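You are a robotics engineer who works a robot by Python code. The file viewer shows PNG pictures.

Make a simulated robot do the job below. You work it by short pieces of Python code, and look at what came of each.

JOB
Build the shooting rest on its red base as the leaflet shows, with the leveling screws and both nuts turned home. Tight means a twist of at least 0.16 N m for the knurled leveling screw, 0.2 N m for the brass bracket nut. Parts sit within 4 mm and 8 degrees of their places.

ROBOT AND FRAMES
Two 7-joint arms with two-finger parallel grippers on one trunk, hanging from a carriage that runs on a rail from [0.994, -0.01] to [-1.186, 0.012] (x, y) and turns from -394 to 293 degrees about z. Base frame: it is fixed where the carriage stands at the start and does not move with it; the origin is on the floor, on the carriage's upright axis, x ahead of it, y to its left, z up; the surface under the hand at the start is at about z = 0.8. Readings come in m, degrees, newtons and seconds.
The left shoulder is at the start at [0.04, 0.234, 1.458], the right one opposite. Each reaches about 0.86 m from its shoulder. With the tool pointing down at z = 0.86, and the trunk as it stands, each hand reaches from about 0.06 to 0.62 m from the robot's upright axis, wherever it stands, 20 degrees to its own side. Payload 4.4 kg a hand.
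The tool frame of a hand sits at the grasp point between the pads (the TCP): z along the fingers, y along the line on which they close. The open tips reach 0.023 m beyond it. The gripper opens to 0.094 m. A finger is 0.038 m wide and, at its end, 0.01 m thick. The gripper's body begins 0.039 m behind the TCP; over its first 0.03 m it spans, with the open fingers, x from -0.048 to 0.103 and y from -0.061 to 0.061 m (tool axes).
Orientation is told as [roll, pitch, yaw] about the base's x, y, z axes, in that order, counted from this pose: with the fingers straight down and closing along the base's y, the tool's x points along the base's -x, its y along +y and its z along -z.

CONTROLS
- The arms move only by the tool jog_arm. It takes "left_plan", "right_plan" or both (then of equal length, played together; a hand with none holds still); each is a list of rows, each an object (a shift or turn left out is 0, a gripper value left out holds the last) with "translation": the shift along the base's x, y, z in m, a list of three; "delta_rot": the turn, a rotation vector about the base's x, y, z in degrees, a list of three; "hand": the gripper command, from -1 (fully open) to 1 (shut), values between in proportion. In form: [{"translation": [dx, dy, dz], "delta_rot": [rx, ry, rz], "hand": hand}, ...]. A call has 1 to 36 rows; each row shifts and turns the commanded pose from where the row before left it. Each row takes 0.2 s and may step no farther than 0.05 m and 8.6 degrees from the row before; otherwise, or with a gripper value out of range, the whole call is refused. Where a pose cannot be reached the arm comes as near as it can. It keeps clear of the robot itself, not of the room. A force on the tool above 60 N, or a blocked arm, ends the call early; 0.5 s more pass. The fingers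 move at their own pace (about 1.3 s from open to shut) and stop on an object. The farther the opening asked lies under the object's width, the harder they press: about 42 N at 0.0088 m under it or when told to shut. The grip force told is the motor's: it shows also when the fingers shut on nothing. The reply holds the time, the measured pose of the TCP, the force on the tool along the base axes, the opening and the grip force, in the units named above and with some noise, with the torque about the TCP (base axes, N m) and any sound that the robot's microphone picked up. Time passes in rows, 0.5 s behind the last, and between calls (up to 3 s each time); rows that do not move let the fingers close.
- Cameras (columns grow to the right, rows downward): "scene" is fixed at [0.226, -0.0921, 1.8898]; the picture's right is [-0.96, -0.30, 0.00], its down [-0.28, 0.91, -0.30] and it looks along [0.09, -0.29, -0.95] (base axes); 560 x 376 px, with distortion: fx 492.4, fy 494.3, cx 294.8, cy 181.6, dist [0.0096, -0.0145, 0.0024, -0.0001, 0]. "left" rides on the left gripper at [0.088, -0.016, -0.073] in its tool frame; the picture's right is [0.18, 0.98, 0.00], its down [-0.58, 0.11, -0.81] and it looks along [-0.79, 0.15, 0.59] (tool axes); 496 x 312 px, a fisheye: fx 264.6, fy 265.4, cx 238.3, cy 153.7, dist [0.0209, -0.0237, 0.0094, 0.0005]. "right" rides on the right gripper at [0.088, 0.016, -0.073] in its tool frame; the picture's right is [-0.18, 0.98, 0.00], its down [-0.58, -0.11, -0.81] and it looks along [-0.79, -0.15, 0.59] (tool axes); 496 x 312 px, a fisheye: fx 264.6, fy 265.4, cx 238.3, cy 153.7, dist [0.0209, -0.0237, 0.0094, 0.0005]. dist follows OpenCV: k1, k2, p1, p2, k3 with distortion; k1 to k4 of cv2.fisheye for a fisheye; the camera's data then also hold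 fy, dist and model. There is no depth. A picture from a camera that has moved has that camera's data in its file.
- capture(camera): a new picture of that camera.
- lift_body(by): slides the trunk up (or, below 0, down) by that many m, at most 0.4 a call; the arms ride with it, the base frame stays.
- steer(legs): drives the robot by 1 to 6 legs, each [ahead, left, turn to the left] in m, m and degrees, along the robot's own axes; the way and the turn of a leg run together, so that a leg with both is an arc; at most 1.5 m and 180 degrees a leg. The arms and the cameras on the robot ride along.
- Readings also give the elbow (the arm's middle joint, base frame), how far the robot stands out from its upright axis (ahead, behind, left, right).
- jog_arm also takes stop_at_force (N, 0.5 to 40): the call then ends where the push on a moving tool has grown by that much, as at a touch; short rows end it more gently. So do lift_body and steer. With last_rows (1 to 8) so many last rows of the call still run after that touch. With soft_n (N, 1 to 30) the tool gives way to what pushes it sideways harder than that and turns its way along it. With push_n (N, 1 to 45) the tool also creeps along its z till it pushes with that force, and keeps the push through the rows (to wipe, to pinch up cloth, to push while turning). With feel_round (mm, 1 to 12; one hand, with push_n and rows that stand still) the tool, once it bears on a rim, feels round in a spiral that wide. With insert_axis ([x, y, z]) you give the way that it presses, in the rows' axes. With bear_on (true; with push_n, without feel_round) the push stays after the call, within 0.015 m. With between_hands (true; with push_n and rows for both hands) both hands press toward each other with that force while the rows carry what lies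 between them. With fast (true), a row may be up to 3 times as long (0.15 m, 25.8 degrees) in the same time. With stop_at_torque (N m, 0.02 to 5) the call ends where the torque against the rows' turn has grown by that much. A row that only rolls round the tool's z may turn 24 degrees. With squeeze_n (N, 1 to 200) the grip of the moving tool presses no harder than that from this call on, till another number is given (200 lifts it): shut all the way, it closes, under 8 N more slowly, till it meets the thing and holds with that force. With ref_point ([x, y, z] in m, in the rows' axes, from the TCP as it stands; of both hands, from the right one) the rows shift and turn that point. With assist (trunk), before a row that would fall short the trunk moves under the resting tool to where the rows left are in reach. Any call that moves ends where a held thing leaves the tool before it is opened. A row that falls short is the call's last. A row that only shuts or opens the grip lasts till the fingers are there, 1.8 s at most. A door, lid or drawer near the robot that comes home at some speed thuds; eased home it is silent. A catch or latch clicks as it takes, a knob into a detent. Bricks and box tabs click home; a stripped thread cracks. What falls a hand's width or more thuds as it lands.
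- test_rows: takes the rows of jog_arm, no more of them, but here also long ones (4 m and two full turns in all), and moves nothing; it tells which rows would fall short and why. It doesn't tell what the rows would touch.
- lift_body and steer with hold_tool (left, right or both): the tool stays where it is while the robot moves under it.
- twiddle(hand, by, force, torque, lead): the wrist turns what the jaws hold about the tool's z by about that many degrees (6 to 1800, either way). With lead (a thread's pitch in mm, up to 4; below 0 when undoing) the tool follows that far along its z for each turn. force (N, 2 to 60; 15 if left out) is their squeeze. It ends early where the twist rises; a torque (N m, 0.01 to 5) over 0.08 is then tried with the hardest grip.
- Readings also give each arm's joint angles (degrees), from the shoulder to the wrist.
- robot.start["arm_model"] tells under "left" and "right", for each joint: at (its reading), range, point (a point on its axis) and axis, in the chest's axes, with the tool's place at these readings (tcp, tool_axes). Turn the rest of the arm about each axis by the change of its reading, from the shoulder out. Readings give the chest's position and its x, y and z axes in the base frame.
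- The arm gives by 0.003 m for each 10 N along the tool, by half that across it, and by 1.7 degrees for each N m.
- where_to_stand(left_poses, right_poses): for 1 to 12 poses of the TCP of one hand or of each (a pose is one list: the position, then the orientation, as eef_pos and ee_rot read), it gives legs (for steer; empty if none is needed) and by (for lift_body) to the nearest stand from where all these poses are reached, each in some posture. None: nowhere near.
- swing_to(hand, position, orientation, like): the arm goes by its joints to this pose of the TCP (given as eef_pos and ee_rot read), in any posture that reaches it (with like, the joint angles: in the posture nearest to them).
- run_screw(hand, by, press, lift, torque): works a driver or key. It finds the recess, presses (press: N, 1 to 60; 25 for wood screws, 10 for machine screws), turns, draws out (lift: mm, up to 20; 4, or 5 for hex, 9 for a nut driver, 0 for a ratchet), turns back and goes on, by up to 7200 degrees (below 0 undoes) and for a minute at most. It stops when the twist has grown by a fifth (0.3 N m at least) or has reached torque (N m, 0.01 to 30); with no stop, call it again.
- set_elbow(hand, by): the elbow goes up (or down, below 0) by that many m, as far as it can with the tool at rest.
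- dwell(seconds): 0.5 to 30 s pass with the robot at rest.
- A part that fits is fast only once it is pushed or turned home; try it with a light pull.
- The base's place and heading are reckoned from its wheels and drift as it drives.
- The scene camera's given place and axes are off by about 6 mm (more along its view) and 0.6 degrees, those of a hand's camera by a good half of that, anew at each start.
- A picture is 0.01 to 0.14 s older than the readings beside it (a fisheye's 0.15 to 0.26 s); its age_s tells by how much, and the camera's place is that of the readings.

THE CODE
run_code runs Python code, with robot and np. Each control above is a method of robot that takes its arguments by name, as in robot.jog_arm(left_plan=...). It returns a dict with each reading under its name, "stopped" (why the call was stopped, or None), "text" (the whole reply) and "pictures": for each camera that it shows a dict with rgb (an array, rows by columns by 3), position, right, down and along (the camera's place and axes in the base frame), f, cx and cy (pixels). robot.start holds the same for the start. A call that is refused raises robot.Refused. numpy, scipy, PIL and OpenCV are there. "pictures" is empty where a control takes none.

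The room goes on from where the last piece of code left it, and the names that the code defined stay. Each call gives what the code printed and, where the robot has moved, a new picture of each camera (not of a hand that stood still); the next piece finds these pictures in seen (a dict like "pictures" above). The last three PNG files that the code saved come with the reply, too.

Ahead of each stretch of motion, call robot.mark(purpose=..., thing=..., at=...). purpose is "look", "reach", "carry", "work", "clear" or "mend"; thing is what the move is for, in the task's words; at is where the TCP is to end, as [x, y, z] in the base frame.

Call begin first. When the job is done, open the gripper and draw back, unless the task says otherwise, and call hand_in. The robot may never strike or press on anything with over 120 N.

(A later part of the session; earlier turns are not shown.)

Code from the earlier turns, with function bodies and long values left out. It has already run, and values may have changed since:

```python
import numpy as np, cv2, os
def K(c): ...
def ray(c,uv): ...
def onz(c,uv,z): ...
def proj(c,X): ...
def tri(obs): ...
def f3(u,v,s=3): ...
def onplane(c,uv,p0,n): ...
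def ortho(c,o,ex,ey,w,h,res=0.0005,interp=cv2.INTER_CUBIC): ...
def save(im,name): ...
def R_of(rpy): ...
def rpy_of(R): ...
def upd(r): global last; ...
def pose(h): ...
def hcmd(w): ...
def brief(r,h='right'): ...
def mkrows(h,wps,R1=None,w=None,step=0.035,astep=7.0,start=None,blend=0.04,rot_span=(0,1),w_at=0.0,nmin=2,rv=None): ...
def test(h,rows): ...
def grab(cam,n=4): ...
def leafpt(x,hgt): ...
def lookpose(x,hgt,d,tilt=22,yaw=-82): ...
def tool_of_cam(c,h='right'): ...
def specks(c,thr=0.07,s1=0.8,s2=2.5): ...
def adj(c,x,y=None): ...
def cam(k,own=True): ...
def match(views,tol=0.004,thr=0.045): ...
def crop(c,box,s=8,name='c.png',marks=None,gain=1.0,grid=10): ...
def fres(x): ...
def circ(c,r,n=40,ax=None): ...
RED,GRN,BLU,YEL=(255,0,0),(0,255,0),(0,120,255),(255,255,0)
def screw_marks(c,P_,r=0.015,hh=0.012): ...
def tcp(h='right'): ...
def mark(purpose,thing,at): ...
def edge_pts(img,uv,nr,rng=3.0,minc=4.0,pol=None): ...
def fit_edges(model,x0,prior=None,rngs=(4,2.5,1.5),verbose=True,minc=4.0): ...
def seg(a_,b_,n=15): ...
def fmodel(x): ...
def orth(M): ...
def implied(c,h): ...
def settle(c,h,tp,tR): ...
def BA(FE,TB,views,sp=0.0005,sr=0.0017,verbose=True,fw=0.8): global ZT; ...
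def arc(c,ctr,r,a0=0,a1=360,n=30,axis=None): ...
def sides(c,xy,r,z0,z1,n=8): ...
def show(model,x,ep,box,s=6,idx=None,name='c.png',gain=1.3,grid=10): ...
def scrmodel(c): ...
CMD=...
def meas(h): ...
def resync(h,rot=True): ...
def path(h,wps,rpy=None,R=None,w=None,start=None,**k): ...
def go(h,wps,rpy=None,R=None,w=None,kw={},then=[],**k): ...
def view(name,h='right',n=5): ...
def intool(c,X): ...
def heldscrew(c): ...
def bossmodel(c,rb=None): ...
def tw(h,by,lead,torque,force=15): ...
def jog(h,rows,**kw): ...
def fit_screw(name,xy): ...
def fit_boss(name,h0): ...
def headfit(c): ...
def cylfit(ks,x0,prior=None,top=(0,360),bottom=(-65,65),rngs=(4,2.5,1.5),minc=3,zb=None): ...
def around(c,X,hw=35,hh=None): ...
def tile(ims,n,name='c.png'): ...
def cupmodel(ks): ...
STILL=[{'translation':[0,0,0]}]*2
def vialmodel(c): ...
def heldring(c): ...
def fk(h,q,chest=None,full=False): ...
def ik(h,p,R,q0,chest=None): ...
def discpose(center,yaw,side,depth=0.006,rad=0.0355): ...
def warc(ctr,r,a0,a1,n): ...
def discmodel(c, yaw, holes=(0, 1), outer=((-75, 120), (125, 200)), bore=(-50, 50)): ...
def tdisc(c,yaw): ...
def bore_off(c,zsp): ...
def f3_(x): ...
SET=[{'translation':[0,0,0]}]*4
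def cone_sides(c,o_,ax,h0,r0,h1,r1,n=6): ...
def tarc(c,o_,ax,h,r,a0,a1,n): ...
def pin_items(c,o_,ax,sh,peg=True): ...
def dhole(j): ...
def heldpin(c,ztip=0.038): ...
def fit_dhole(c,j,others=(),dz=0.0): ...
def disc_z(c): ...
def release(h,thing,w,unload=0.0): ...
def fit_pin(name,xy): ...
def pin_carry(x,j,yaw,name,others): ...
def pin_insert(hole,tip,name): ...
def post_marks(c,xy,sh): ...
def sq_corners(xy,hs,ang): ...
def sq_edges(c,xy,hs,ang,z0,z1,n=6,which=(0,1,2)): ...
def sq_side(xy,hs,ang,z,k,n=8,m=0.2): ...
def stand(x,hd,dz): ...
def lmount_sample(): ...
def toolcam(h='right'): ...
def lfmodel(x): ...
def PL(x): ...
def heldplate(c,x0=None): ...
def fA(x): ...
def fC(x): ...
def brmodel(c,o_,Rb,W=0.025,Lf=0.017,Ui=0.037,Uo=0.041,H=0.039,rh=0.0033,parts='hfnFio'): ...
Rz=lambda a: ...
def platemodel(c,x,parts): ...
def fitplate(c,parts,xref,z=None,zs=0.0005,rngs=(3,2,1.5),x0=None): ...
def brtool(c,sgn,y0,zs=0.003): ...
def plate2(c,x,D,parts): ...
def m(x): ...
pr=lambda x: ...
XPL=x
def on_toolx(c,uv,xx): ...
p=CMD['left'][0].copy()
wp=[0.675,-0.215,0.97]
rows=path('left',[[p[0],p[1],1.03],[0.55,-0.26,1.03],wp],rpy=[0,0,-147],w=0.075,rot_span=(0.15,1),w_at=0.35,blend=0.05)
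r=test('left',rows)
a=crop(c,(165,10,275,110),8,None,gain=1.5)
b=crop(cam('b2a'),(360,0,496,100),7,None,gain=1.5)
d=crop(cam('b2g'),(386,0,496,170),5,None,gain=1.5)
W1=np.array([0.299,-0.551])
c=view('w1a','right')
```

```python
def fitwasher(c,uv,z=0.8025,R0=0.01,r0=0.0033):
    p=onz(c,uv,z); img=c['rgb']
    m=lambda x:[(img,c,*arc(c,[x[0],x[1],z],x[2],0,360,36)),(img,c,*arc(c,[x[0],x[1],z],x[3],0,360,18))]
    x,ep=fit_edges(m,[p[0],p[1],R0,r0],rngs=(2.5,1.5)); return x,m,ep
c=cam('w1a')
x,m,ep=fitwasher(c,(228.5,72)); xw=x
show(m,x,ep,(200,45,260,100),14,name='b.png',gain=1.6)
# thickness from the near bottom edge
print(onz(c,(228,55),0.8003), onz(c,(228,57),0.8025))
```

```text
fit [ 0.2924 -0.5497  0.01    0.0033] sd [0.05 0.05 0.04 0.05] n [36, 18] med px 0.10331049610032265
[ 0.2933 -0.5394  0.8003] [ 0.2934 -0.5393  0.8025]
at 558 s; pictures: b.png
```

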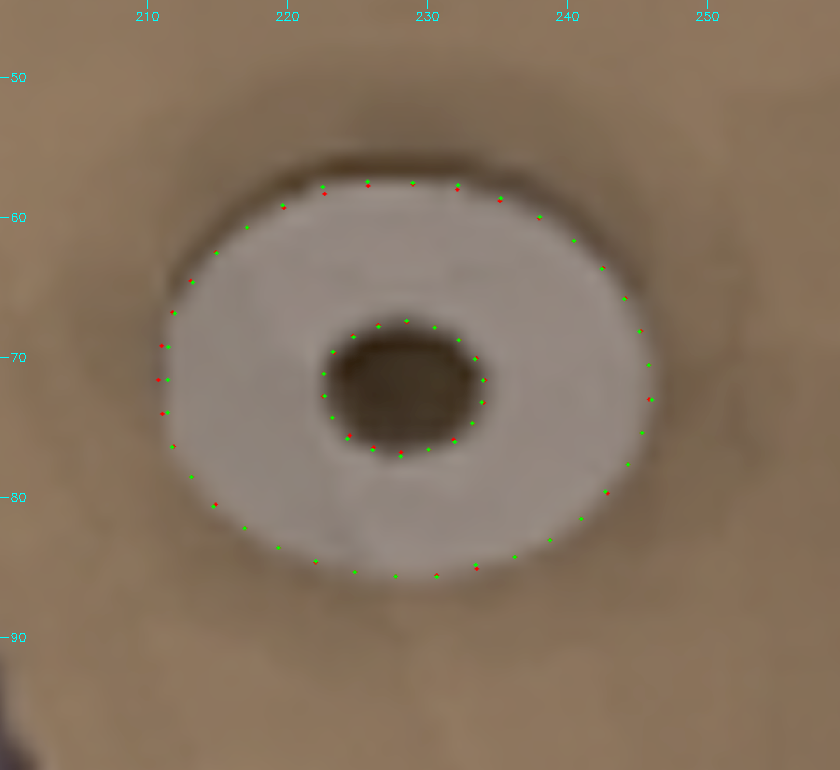

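```python
g=[xw[0],xw[1],0.8236]
mark('reach','first grey washer',g)
go('right',[[g[0],g[1],0.84],[g[0],g[1],0.828]],w=0.03,step=0.015,blend=0.01)
r=jog('right',[{'translation':[0,0,-0.0015]}]*5,stop_at_force=2.5)
```

```text
t 558.5 stop: None | right pos [0.2915, -0.5496, 0.8283] rot [-0.3, 0.1, -85.3] F [0.6, 0.3, 0.6] M [-0.03, 0.0, 0.0] w 0.0297 g 0.0 q [23.0, 0.0, -16.7, 63.2, 6.2, -85.6, 26.3]
   >> right joints allow a turn about the tool's z of: [90.0, -230.0]
   meas [ 0.2918 -0.5496  0.8279] [ -0.27   0.11 -85.31] meas-cmd mm [-0.5  0.1 -0.1] chest z 1.38
t 560.1 stop: stopped in row 5 (right hand): the force on the tool changed by as much as was asked; the commanded pose now lies on the row's line, as far along as the tool got | right pos [0.2916, -0.5484, 0.8234] rot [-0.3, 0.1, -85.2] F [0.6, 0.2, 0.3] M [-0.03, -0.02, 0.02] w 0.0297 g 0.1 q [23.2, -0.1, -16.7, 62.0, 6.2, -84.5, 26.1]
   >> right joints allow a turn about the tool's z of: [90.0, -230.0]
   meas [ 0.2915 -0.5489  0.823 ] [ -0.26   0.11 -85.23] meas-cmd mm [-0.9  0.8  0. ] chest z 1.38
at 560 s; pictures: scene, right
```

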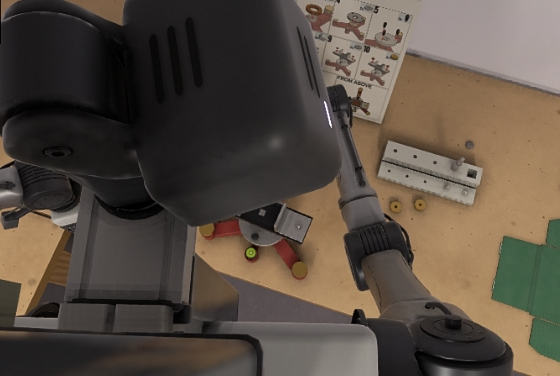

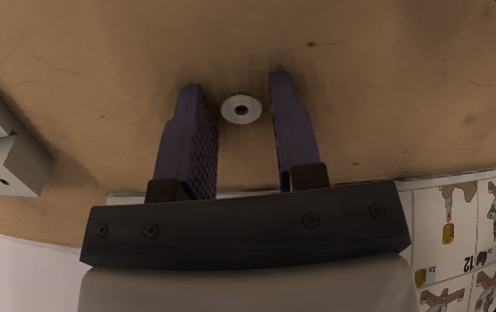

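```python
r=jog('right',[{'hand':1.0}]+STILL,squeeze_n=20)
c=view('w1g','right')
crop(c,(180,60,310,160),9,'b.png',gain=1.6,grid=10)
```

```text
t 561.7 stop: None | right pos [0.2915, -0.5484, 0.8235] rot [-0.3, 0.1, -85.2] F [-0.2, -0.7, 0.5] M [0.02, 0.01, 0.0] w 0.0177 g 20.2 q [23.2, -0.1, -16.7, 61.9, 6.2, -84.5, 26.1]
   >> right joints allow a turn about the tool's z of: [90.0, -230.0]
   meas [ 0.2914 -0.5489  0.8231] [ -0.26   0.11 -85.23] meas-cmd mm [-1.   0.8  0. ] chest z 1.38
at 562 s; pictures: scene, right, b.png
```

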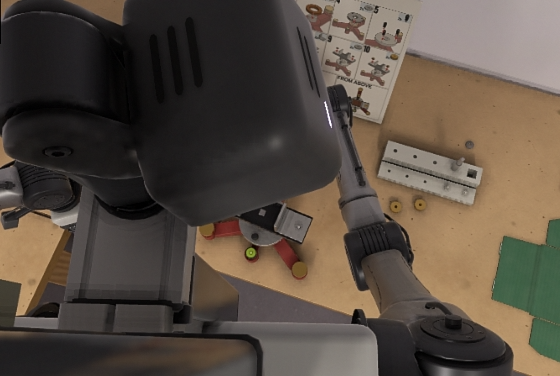

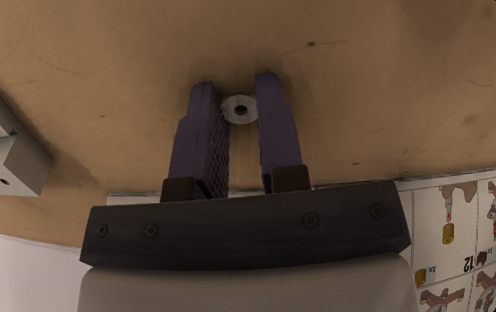

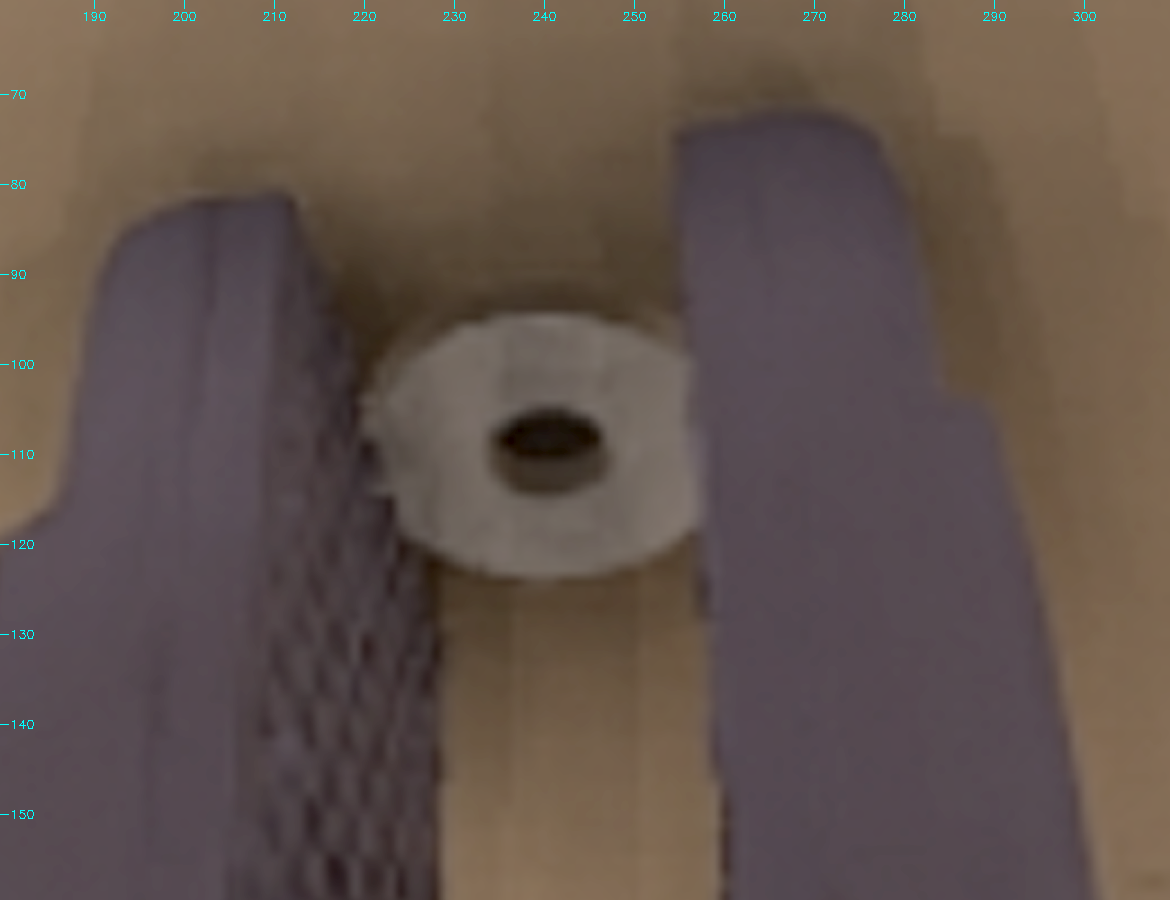

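```python
S1=np.array([0.4330,-0.3200]); S2=np.array([0.2790,-0.3036])
p=CMD['right'][0].copy()
mark('carry','first grey washer',[*S1,0.958])
rows=path('right',[[p[0],p[1],0.93],[0.40,-0.42,1.025],[*S1,1.025],[*S1,0.991]],rpy=[0,0,-92],blend=0.05,step=0.03)
r=test('right',rows)
if 'every row' in r['text']:
    jog('right',rows+SET)
    c=view('w1h','right')
    crop(c,(0,0,496,200),3,'a.png',gain=1.6,grid=20)
    crop(c,(180,40,310,140),9,'b.png',gain=1.6,grid=10)
```

```text
17 rows: every row is in reach
t 566.0 stop: None | right pos [0.4325, -0.3204, 0.9923] rot [-0.1, -0.2, -91.9] F [0.0, -0.3, -0.2] M [-0.01, -0.02, -0.04] w 0.0177 g 20.2 q [37.8, 8.6, -73.4, 105.3, 39.9, -105.5, 99.4]
   >> right joints allow a turn about the tool's z of: [90.0, -300.0]
   meas [ 0.433  -0.3208  0.9912] [ -0.1   -0.22 -91.93] meas-cmd mm [-0.  -0.8  0.2] chest z 1.3798
at 566 s; pictures: scene, right, a.png, b.png
```

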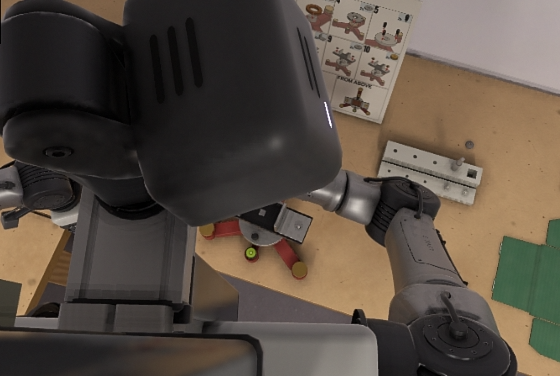

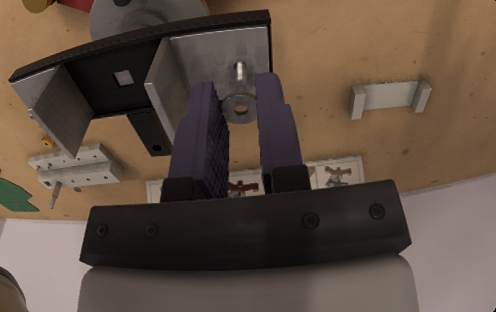

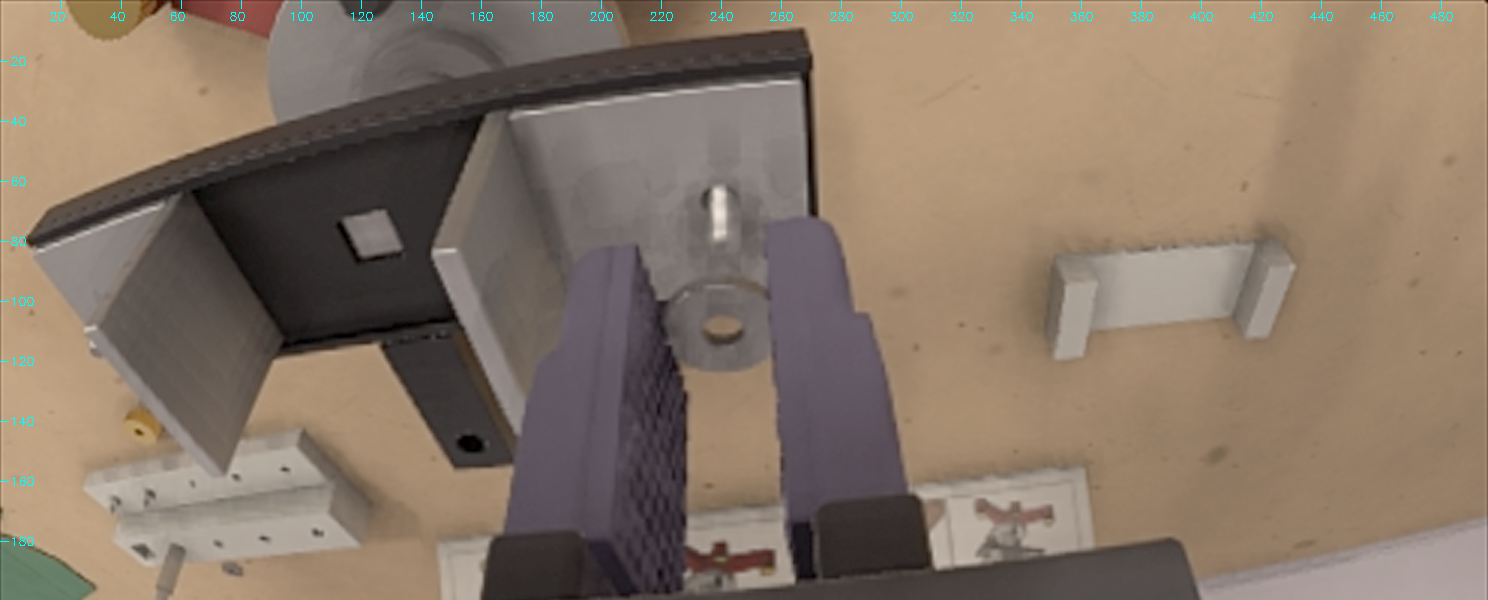

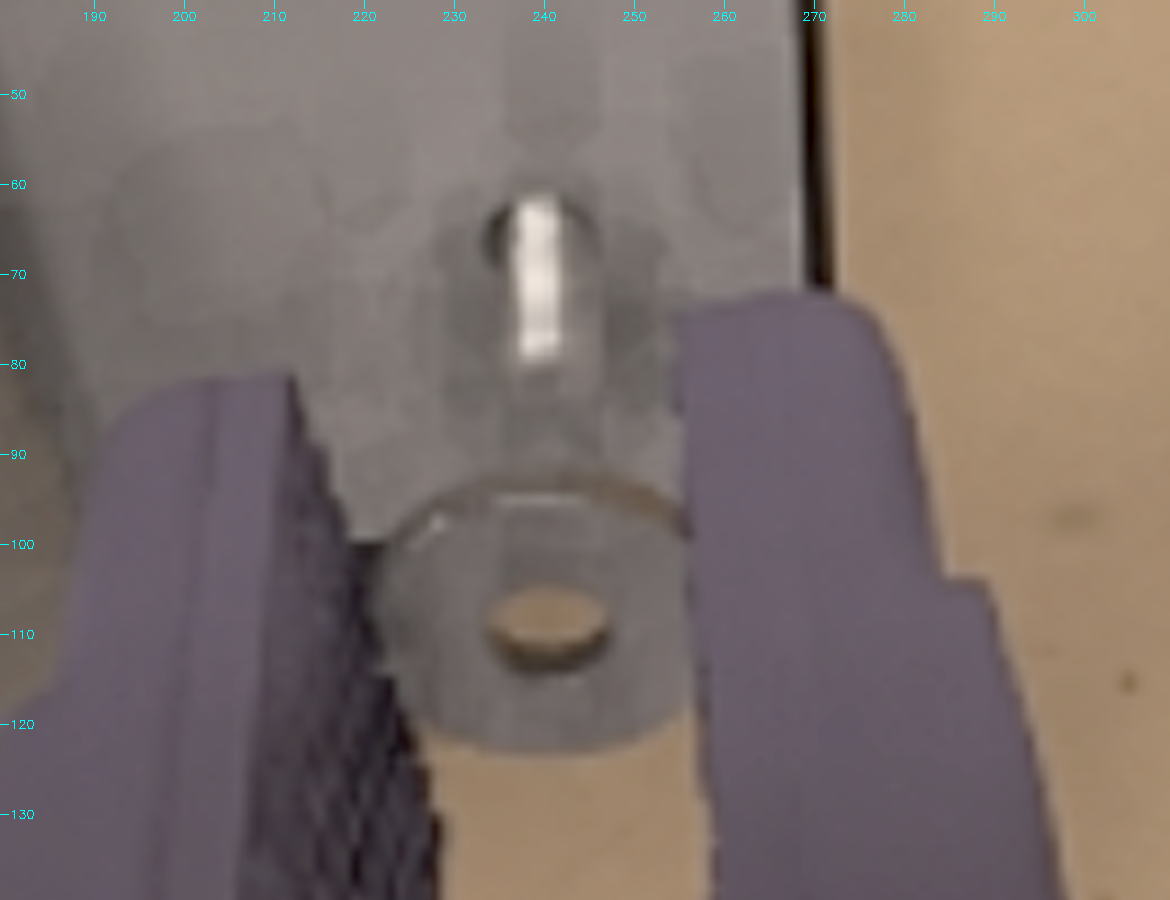

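```python
def washertool(c,zt,uv=(240,109)):
    img=c['rgb']; W=lambda x:c['tp']+c['tR']@np.array([x[0],x[1],zt])
    p=intool(c,onz(c,uv,W([0,0])[2]))
    m=lambda x:[(img,c,*arc(c,W(x),0.01,-45,45,10)),(img,c,*arc(c,W(x),0.01,140,220,10)),(img,c,*arc(c,W(x),0.0033,0,360,18))]
    x,ep=fit_edges(m,p[:2],rngs=(1.5,1.0),minc=2.5); return np.r_[x,zt],m,ep
WT,m,ep=washertool(cam('w1g'),0.0208); print(WT)
c=cam('w1h')
DPL=XPL[:8]
def fitplate2(c,parts,x0,z,zs=0.0005,rngs=(3,2,1.2)):
    m=lambda x:plate2(c,x,DPL,parts)
    x,ep=fit_edges(m,x0,lambda x:[(x[2]-z)/zs],rngs=rngs,minc=2.5); print('yaw',np.degrees(x[3]*10)); return x,m,ep
pp=[('end',1,0.024,-0.002),('far',-0.036,-0.014),('nb',0.055,0.092),('nb',-0.09,-0.05),('nl',-0.03,0.03),('stud',1,0.010,0.017)]
x,m,ep=fitplate2(c,pp,[0.356,-0.3112,0.930,-0.0105],0.9302)
st=x[:3]+Rz(x[3]*10)@[DPL[0],0,0]; wc=c['tp']+c['tR']@WT; print('stud',st,'washer',wc,'stud-washer mm',(st-wc)*1e3)
show(m,x,ep,(0,0,300,140),6,name='a.png',gain=1.6)
crop(c,(215,50,270,130),12,'b.png',[(proj(c,circ(st+[0,0,0.0195],0.0028,16)),RED),(proj(c,circ(st+[0,0,0.0042],0.0035,16)),GRN),(proj(c,circ(wc,0.0033,16)),BLU)],gain=1.2)
```

```text
fit [-0.0004 -0.0001] sd [0.05 0.06] n [10, 10, 18] med px 0.1405965524020034
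[-0.0004 -0.0001  0.0208]
fit [ 0.3571 -0.3122  0.9302 -0.0098] sd [0.07 0.13 0.24 0.07] n [8, 14, 14, 12, 12, 12] med px 0.1253686294480558
yaw -5.591095730240811
stud [ 0.4341 -0.3197  0.9302] washer [ 0.4329 -0.3205  0.9702] stud-washer mm [  1.267    0.7986 -39.9846]
at 566 s; pictures: a.png, b.png
```

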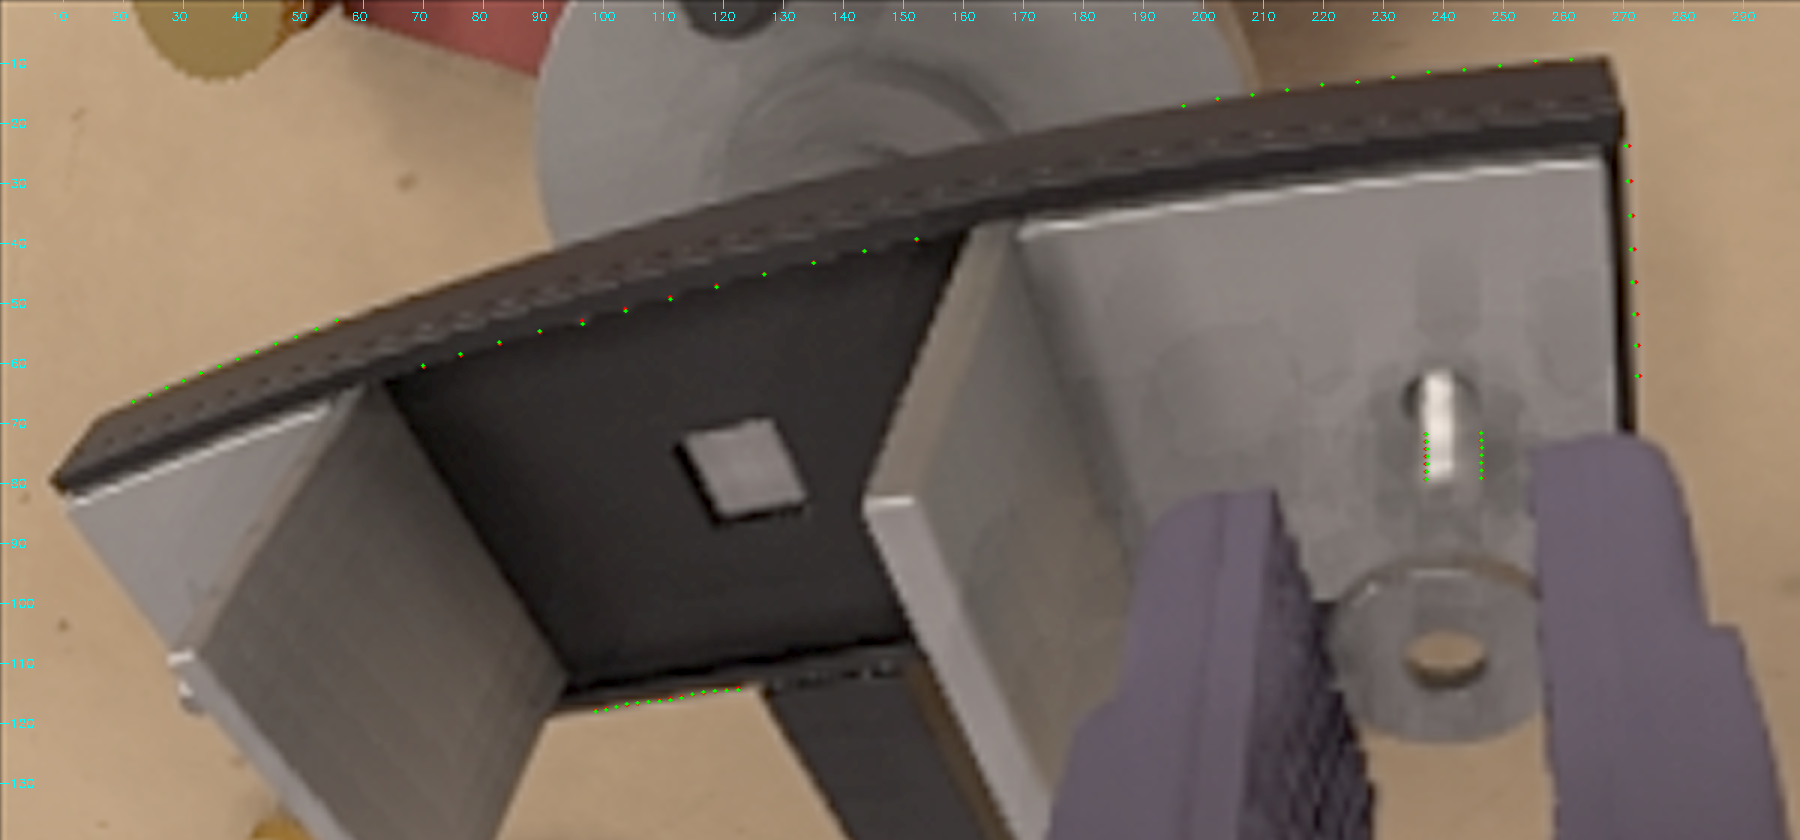

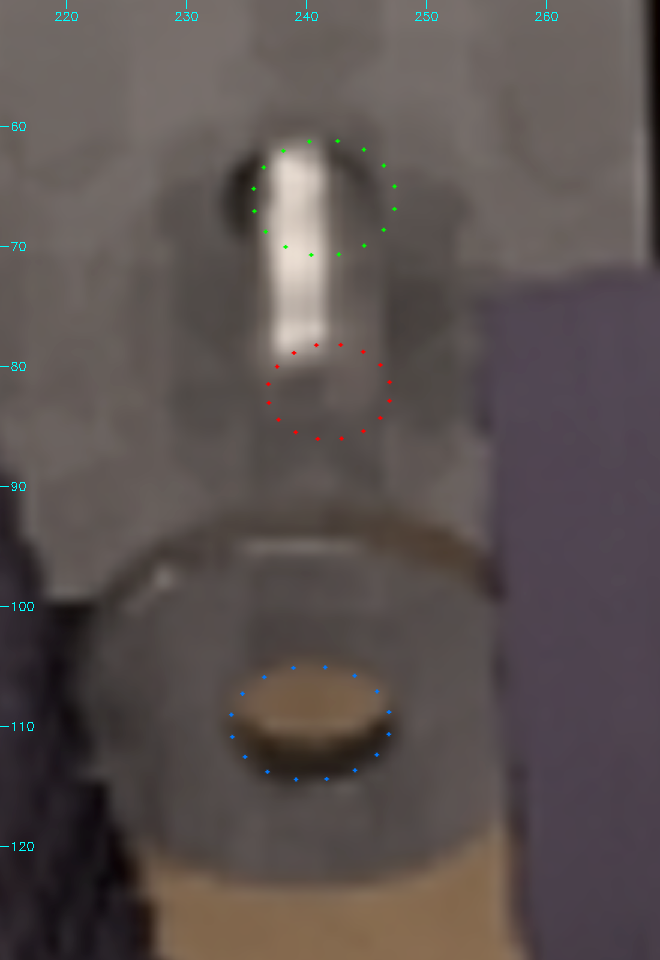

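```python
p=CMD['right'][0].copy()
jog('right',[{'translation':[0.0011,0.0007,-0.005]},{'translation':[0,0,-0.006]},{'translation':[0,0,-0.004]}]+SET)
c=view('w1i','right')
pp2=[('end',1,0.024,0.004),('far',-0.036,-0.02),('nb',0.06,0.092),('nb',-0.09,-0.05),('nl',-0.03,0.03)]
x,m,ep=fitplate2(c,pp2,[0.3571,-0.3122,0.930,-0.0098],0.9302)
st=x[:3]+Rz(x[3]*10)@[DPL[0],0,0]; wc=c['tp']+c['tR']@WT; print('stud',st,'washer',wc,'stud-washer mm',(st-wc)*1e3)
show(m,x,ep,(0,0,300,140),6,name='a.png',gain=1.6)
crop(c,(215,60,270,130),12,'b.png',[(proj(c,circ(st+[0,0,0.0195],0.0028,16)),RED),(proj(c,circ(st+[0,0,0.0042],0.0035,16)),GRN),(proj(c,circ(wc,0.0033,16)),BLU)],gain=1.2)
```

```text
t 567.5 stop: None | right pos [0.4336, -0.3189, 0.975] rot [-0.1, -0.2, -91.9] F [-0.6, -0.7, 0.8] M [0.0, 0.0, -0.01] w 0.0177 g 19.9 q [36.8, 8.8, -74.2, 103.7, 38.6, -103.5, 98.6]
   >> right joints allow a turn about the tool's z of: [100.0, -300.0]
   meas [ 0.4335 -0.3193  0.975 ] [ -0.07  -0.24 -91.85] meas-cmd mm [-0.6 -0.  -1. ] chest z 1.3798
fit [ 0.3579 -0.3125  0.9315 -0.0097] sd [0.07 0.14 0.22 0.07] n [8, 14, 12, 12, 12] med px 0.1057593968404096
yaw -5.560091326437341
stud [ 0.435  -0.32    0.9315] washer [ 0.434  -0.3198  0.9552] stud-washer mm [  0.9814  -0.2305 -23.7082]
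at 568 s; pictures: scene, right, a.png, b.png
```

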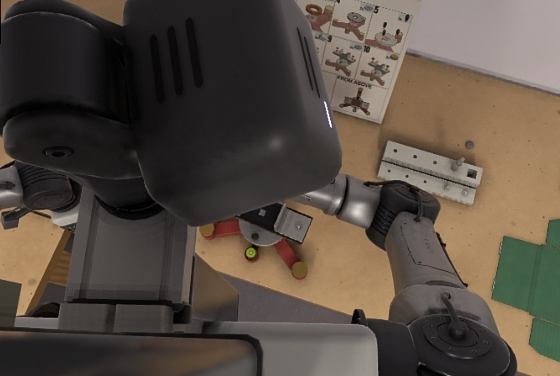

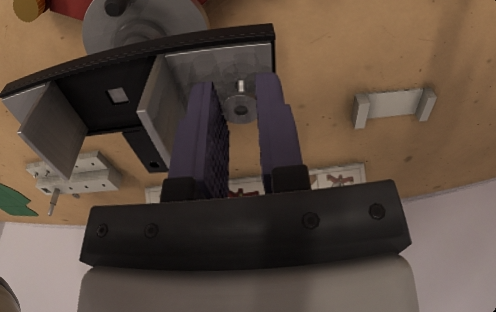

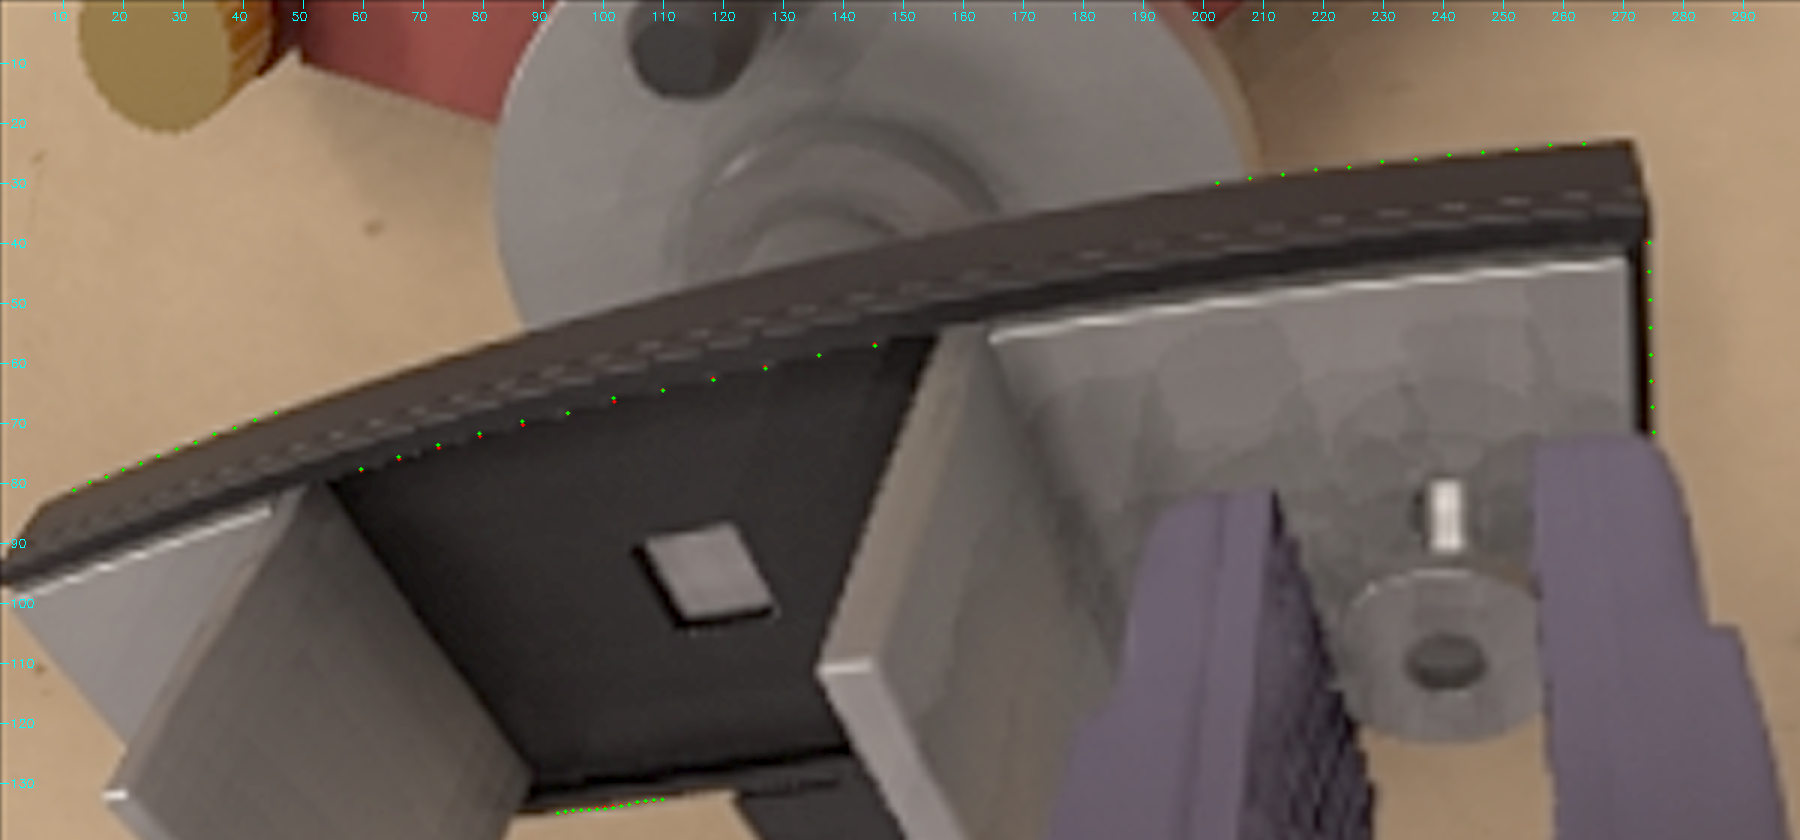

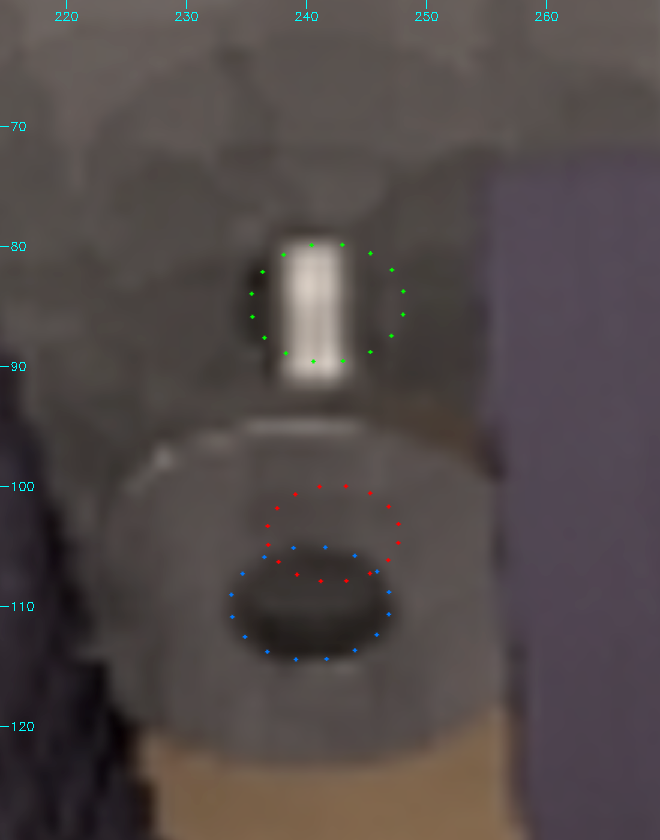

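```python
rows=[{'translation':[0.0010,-0.0002,0]}]+[{'translation':[0,0,-0.002]}]*3+[{'translation':[0,0,-0.003]}]*5
r=jog('right',rows,stop_at_force=3)
c=view('w1j','right')
crop(c,(180,60,310,160),9,'b.png',gain=1.6,grid=10)
```

```text
t 570.1 stop: stopped in row 9 (right hand): the force on the tool changed by as much as was asked; the commanded pose now lies on the row's line, as far along as the tool got | right pos [0.434, -0.3193, 0.9579] rot [-0.1, -0.2, -91.9] F [-0.6, 0.3, 0.9] M [0.03, 0.0, -0.01] w 0.0177 g 19.9 q [35.9, 8.7, -74.9, 101.1, 37.3, -101.0, 97.5]
   >> right joints allow a turn about the tool's z of: [110.0, -300.0]
   meas [ 0.4346 -0.3202  0.9571] [ -0.08  -0.21 -91.91] meas-cmd mm [-0.5 -0.7  0. ] chest z 1.3797
at 570 s; pictures: scene, right, b.png
```

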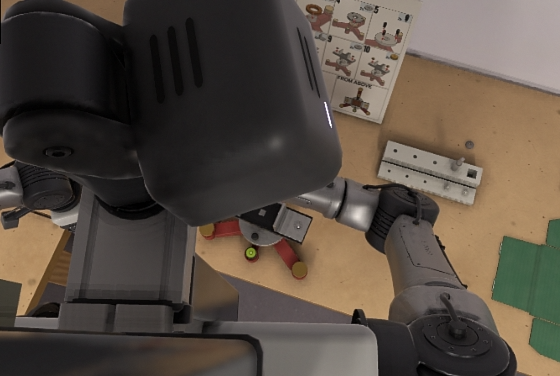

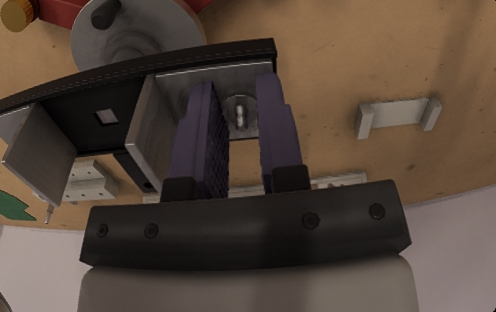

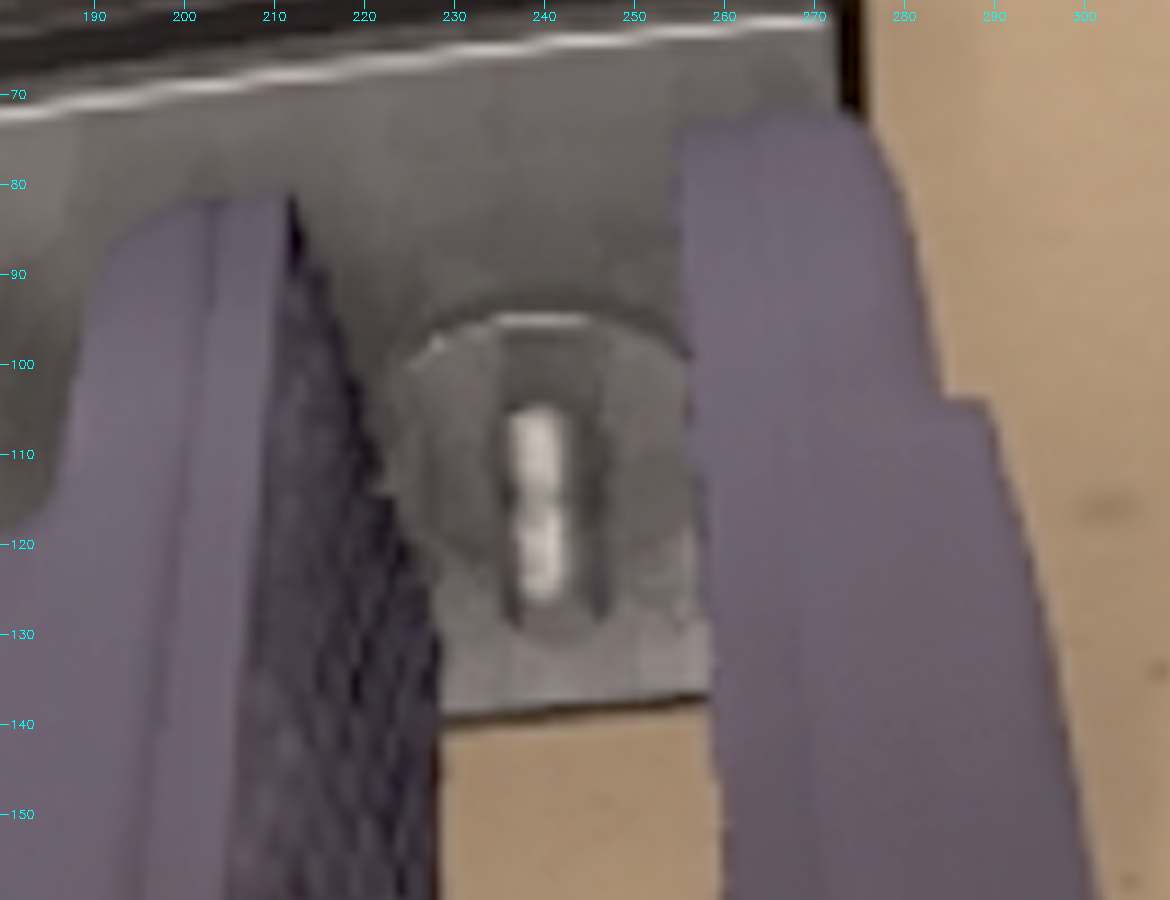

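```python
E=[onz(cam(k),uv,0.802) for k,uv in [('b1h',(63.3,148.3)),('b2h',(30.3,157.8)),('b2j',(26.3,168.3)),('w1h',(77.3,189.3))]]; print(np.array(E))
W2=np.array([-0.038,-0.639])
p=CMD['right'][0].copy()
rows=path('right',[[p[0],p[1],1.03],[0.25,-0.46,1.025],[*W2,0.96],[*W2,0.853]],rpy=[0,0,-20],w=0.034,w_at=0.2,rot_span=(0.12,0.8),blend=0.05,step=0.04)
r=test('right',rows)
```

```text
[[-0.0417 -0.6436  0.802 ]
 [-0.0448 -0.6423  0.802 ]
 [-0.0478 -0.647   0.802 ]
 [-0.0392 -0.6418  0.802 ]]
21 rows: every row is in reach
at 570 s; pictures: scene
```

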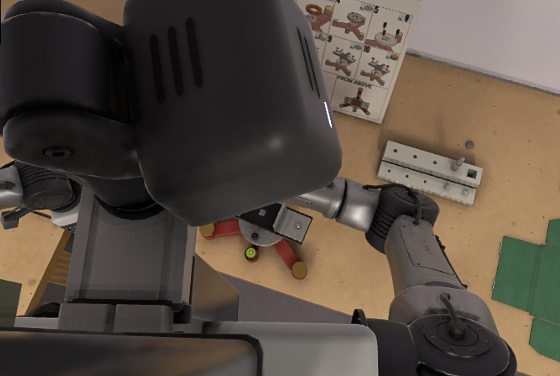

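```python
W2=np.array([-0.040,-0.641])
release('right','first grey washer',0.027)
mark('reach','second grey washer',[*W2,0.8236])
go('right',[[p[0],p[1],1.03],[0.25,-0.46,1.025],[*W2,0.96],[*W2,0.853]],rpy=[0,0,-20],w=0.034,w_at=0.2,rot_span=(0.12,0.8),blend=0.05,step=0.04,then=SET)
c=view('w2a','right')
crop(c,(0,0,496,312),3,'a.png',[(proj(c,circ([*W2,0.802],0.01)),RED)],gain=1.3,grid=20)
```

```text
t 570.9 stop: None | right pos [0.4358, -0.3194, 0.9569] rot [-0.1, -0.1, -91.9] F [2.4, -0.4, 1.1] M [0.06, -0.08, -0.04] w 0.0267 g 0.2 q [36.0, 8.6, -74.8, 101.1, 37.4, -101.1, 97.5]
   >> right joints allow a turn about the tool's z of: [110.0, -300.0]
   meas [ 0.4353 -0.3195  0.9572] [ -0.09  -0.15 -91.93] meas-cmd mm [0.2 0.  0. ] chest z 1.3798
t 575.9 stop: None | right pos [-0.0419, -0.641, 0.8535] rot [0.1, 0.1, -19.9] F [-1.2, -0.5, -0.5] M [0.02, 0.0, 0.0] w 0.0334 g 0.0 q [47.5, 46.7, -77.7, 51.7, 78.8, -57.4, -48.8]
   >> right joints allow a turn about the tool's z of: [220.0, -120.0]
   meas [-0.0413 -0.6408  0.8533] [  0.13   0.08 -19.94] meas-cmd mm [-1.3  0.2  0.3] chest z 1.3795
at 576 s; pictures: scene, right, a.png
```

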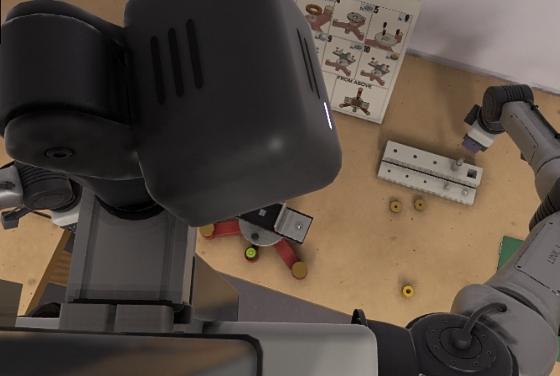

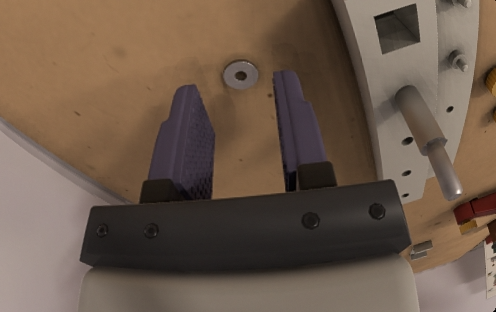

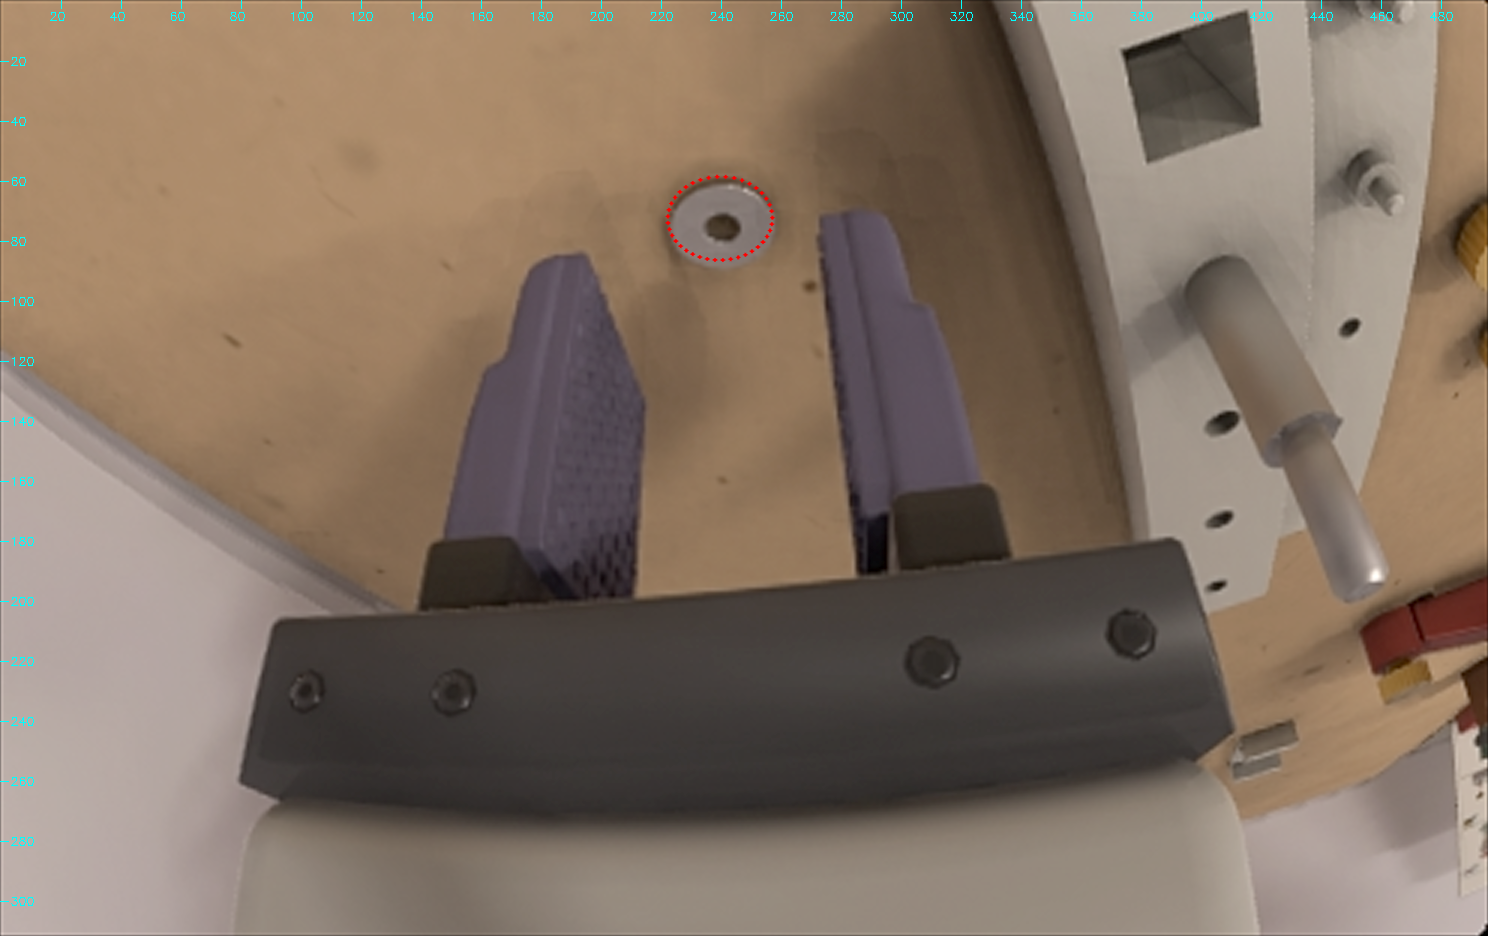

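```python
c=cam('w2a')
x,m,ep=fitwasher(c,(240.5,75)); xw=x
g=[xw[0],xw[1],0.8236]
mark('reach','second grey washer',g)
go('right',[[g[0],g[1],0.84],[g[0],g[1],0.828]],w=0.03,step=0.015,blend=0.01)
r=jog('right',[{'translation':[0,0,-0.0015]}]*5,stop_at_force=2.5)
```

```text
fit [-0.0384 -0.6413  0.01    0.0034] sd [0.05 0.05 0.05 0.06] n [36, 18] med px 0.10929687044990204
t 576.8 stop: None | right pos [-0.0381, -0.6421, 0.8265] rot [0.1, 0.0, -19.9] F [0.4, 0.1, 0.1] M [-0.03, 0.03, -0.02] w 0.03 g 0.0 q [46.0, 42.5, -76.8, 44.3, 79.6, -55.4, -52.7]
   >> right joints allow a turn about the tool's z of: [220.0, -120.0]
   meas [-0.0379 -0.642   0.8266] [  0.1    0.04 -19.87] meas-cmd mm [ 0.5 -0.7 -1.4] chest z 1.3795
t 578.2 stop: stopped in row 5 (right hand): the force on the tool changed by as much as was asked; the commanded pose now lies on the row's line, as far along as the tool got | right pos [-0.0396, -0.6417, 0.8231] rot [0.1, 0.1, -19.9] F [0.0, -0.2, 0.1] M [-0.03, -0.04, 0.0] w 0.0299 g 0.2 q [45.9, 41.9, -76.6, 43.0, 79.8, -55.1, -53.4]
   >> right joints allow a turn about the tool's z of: [230.0, -120.0]
   meas [-0.0391 -0.6418  0.8222] [  0.12   0.13 -19.96] meas-cmd mm [-0.7 -0.5  0. ] chest z 1.3794
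at 578 s; pictures: scene, right
```

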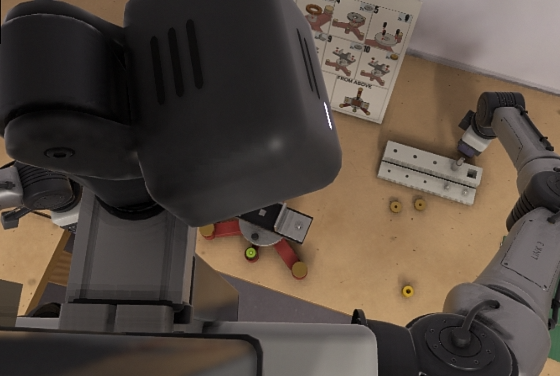

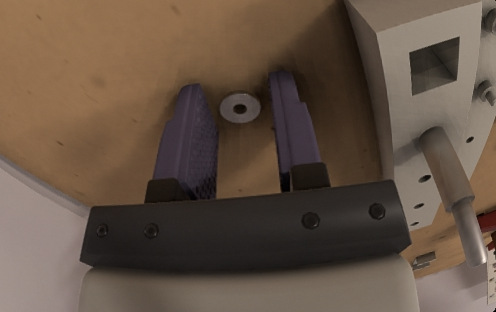

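```python
r=jog('right',[{'hand':1.0}]+STILL,squeeze_n=20)
c=view('w2g','right')
WT,m,ep=washertool(c,0.0208); print(WT)
show(m,WT[:2],ep,(180,60,310,160),7,name='b.png',gain=1.6)
S2=np.array([0.2795,-0.3045])
p=CMD['right'][0].copy()
rows=path('right',[[p[0],p[1],0.96],[0.19,-0.40,1.025],[*S2,1.025],[*S2,0.991]],rpy=[0,0,-94],blend=0.05,step=0.035,rot_span=(0.15,0.85))
r=test('right',rows)
```

```text
t 580.2 stop: None | right pos [-0.0395, -0.6413, 0.8233] rot [0.1, 0.1, -19.9] F [0.5, 0.4, -0.5] M [-0.03, 0.01, -0.02] w 0.0188 g 18.8 q [45.8, 42.0, -76.5, 43.2, 79.7, -55.1, -53.3]
   >> right joints allow a turn about the tool's z of: [230.0, -120.0]
   meas [-0.039  -0.6414  0.8224] [  0.12   0.13 -19.95] meas-cmd mm [-0.6 -0.1  0.1] chest z 1.3795
fit [ 0.0004 -0.0002] sd [0.05 0.06] n [10, 10, 18] med px 0.10694011329548367
[ 0.0004 -0.0002  0.0208]
20 rows: every row is in reach
at 580 s; pictures: scene, right, b.png
```

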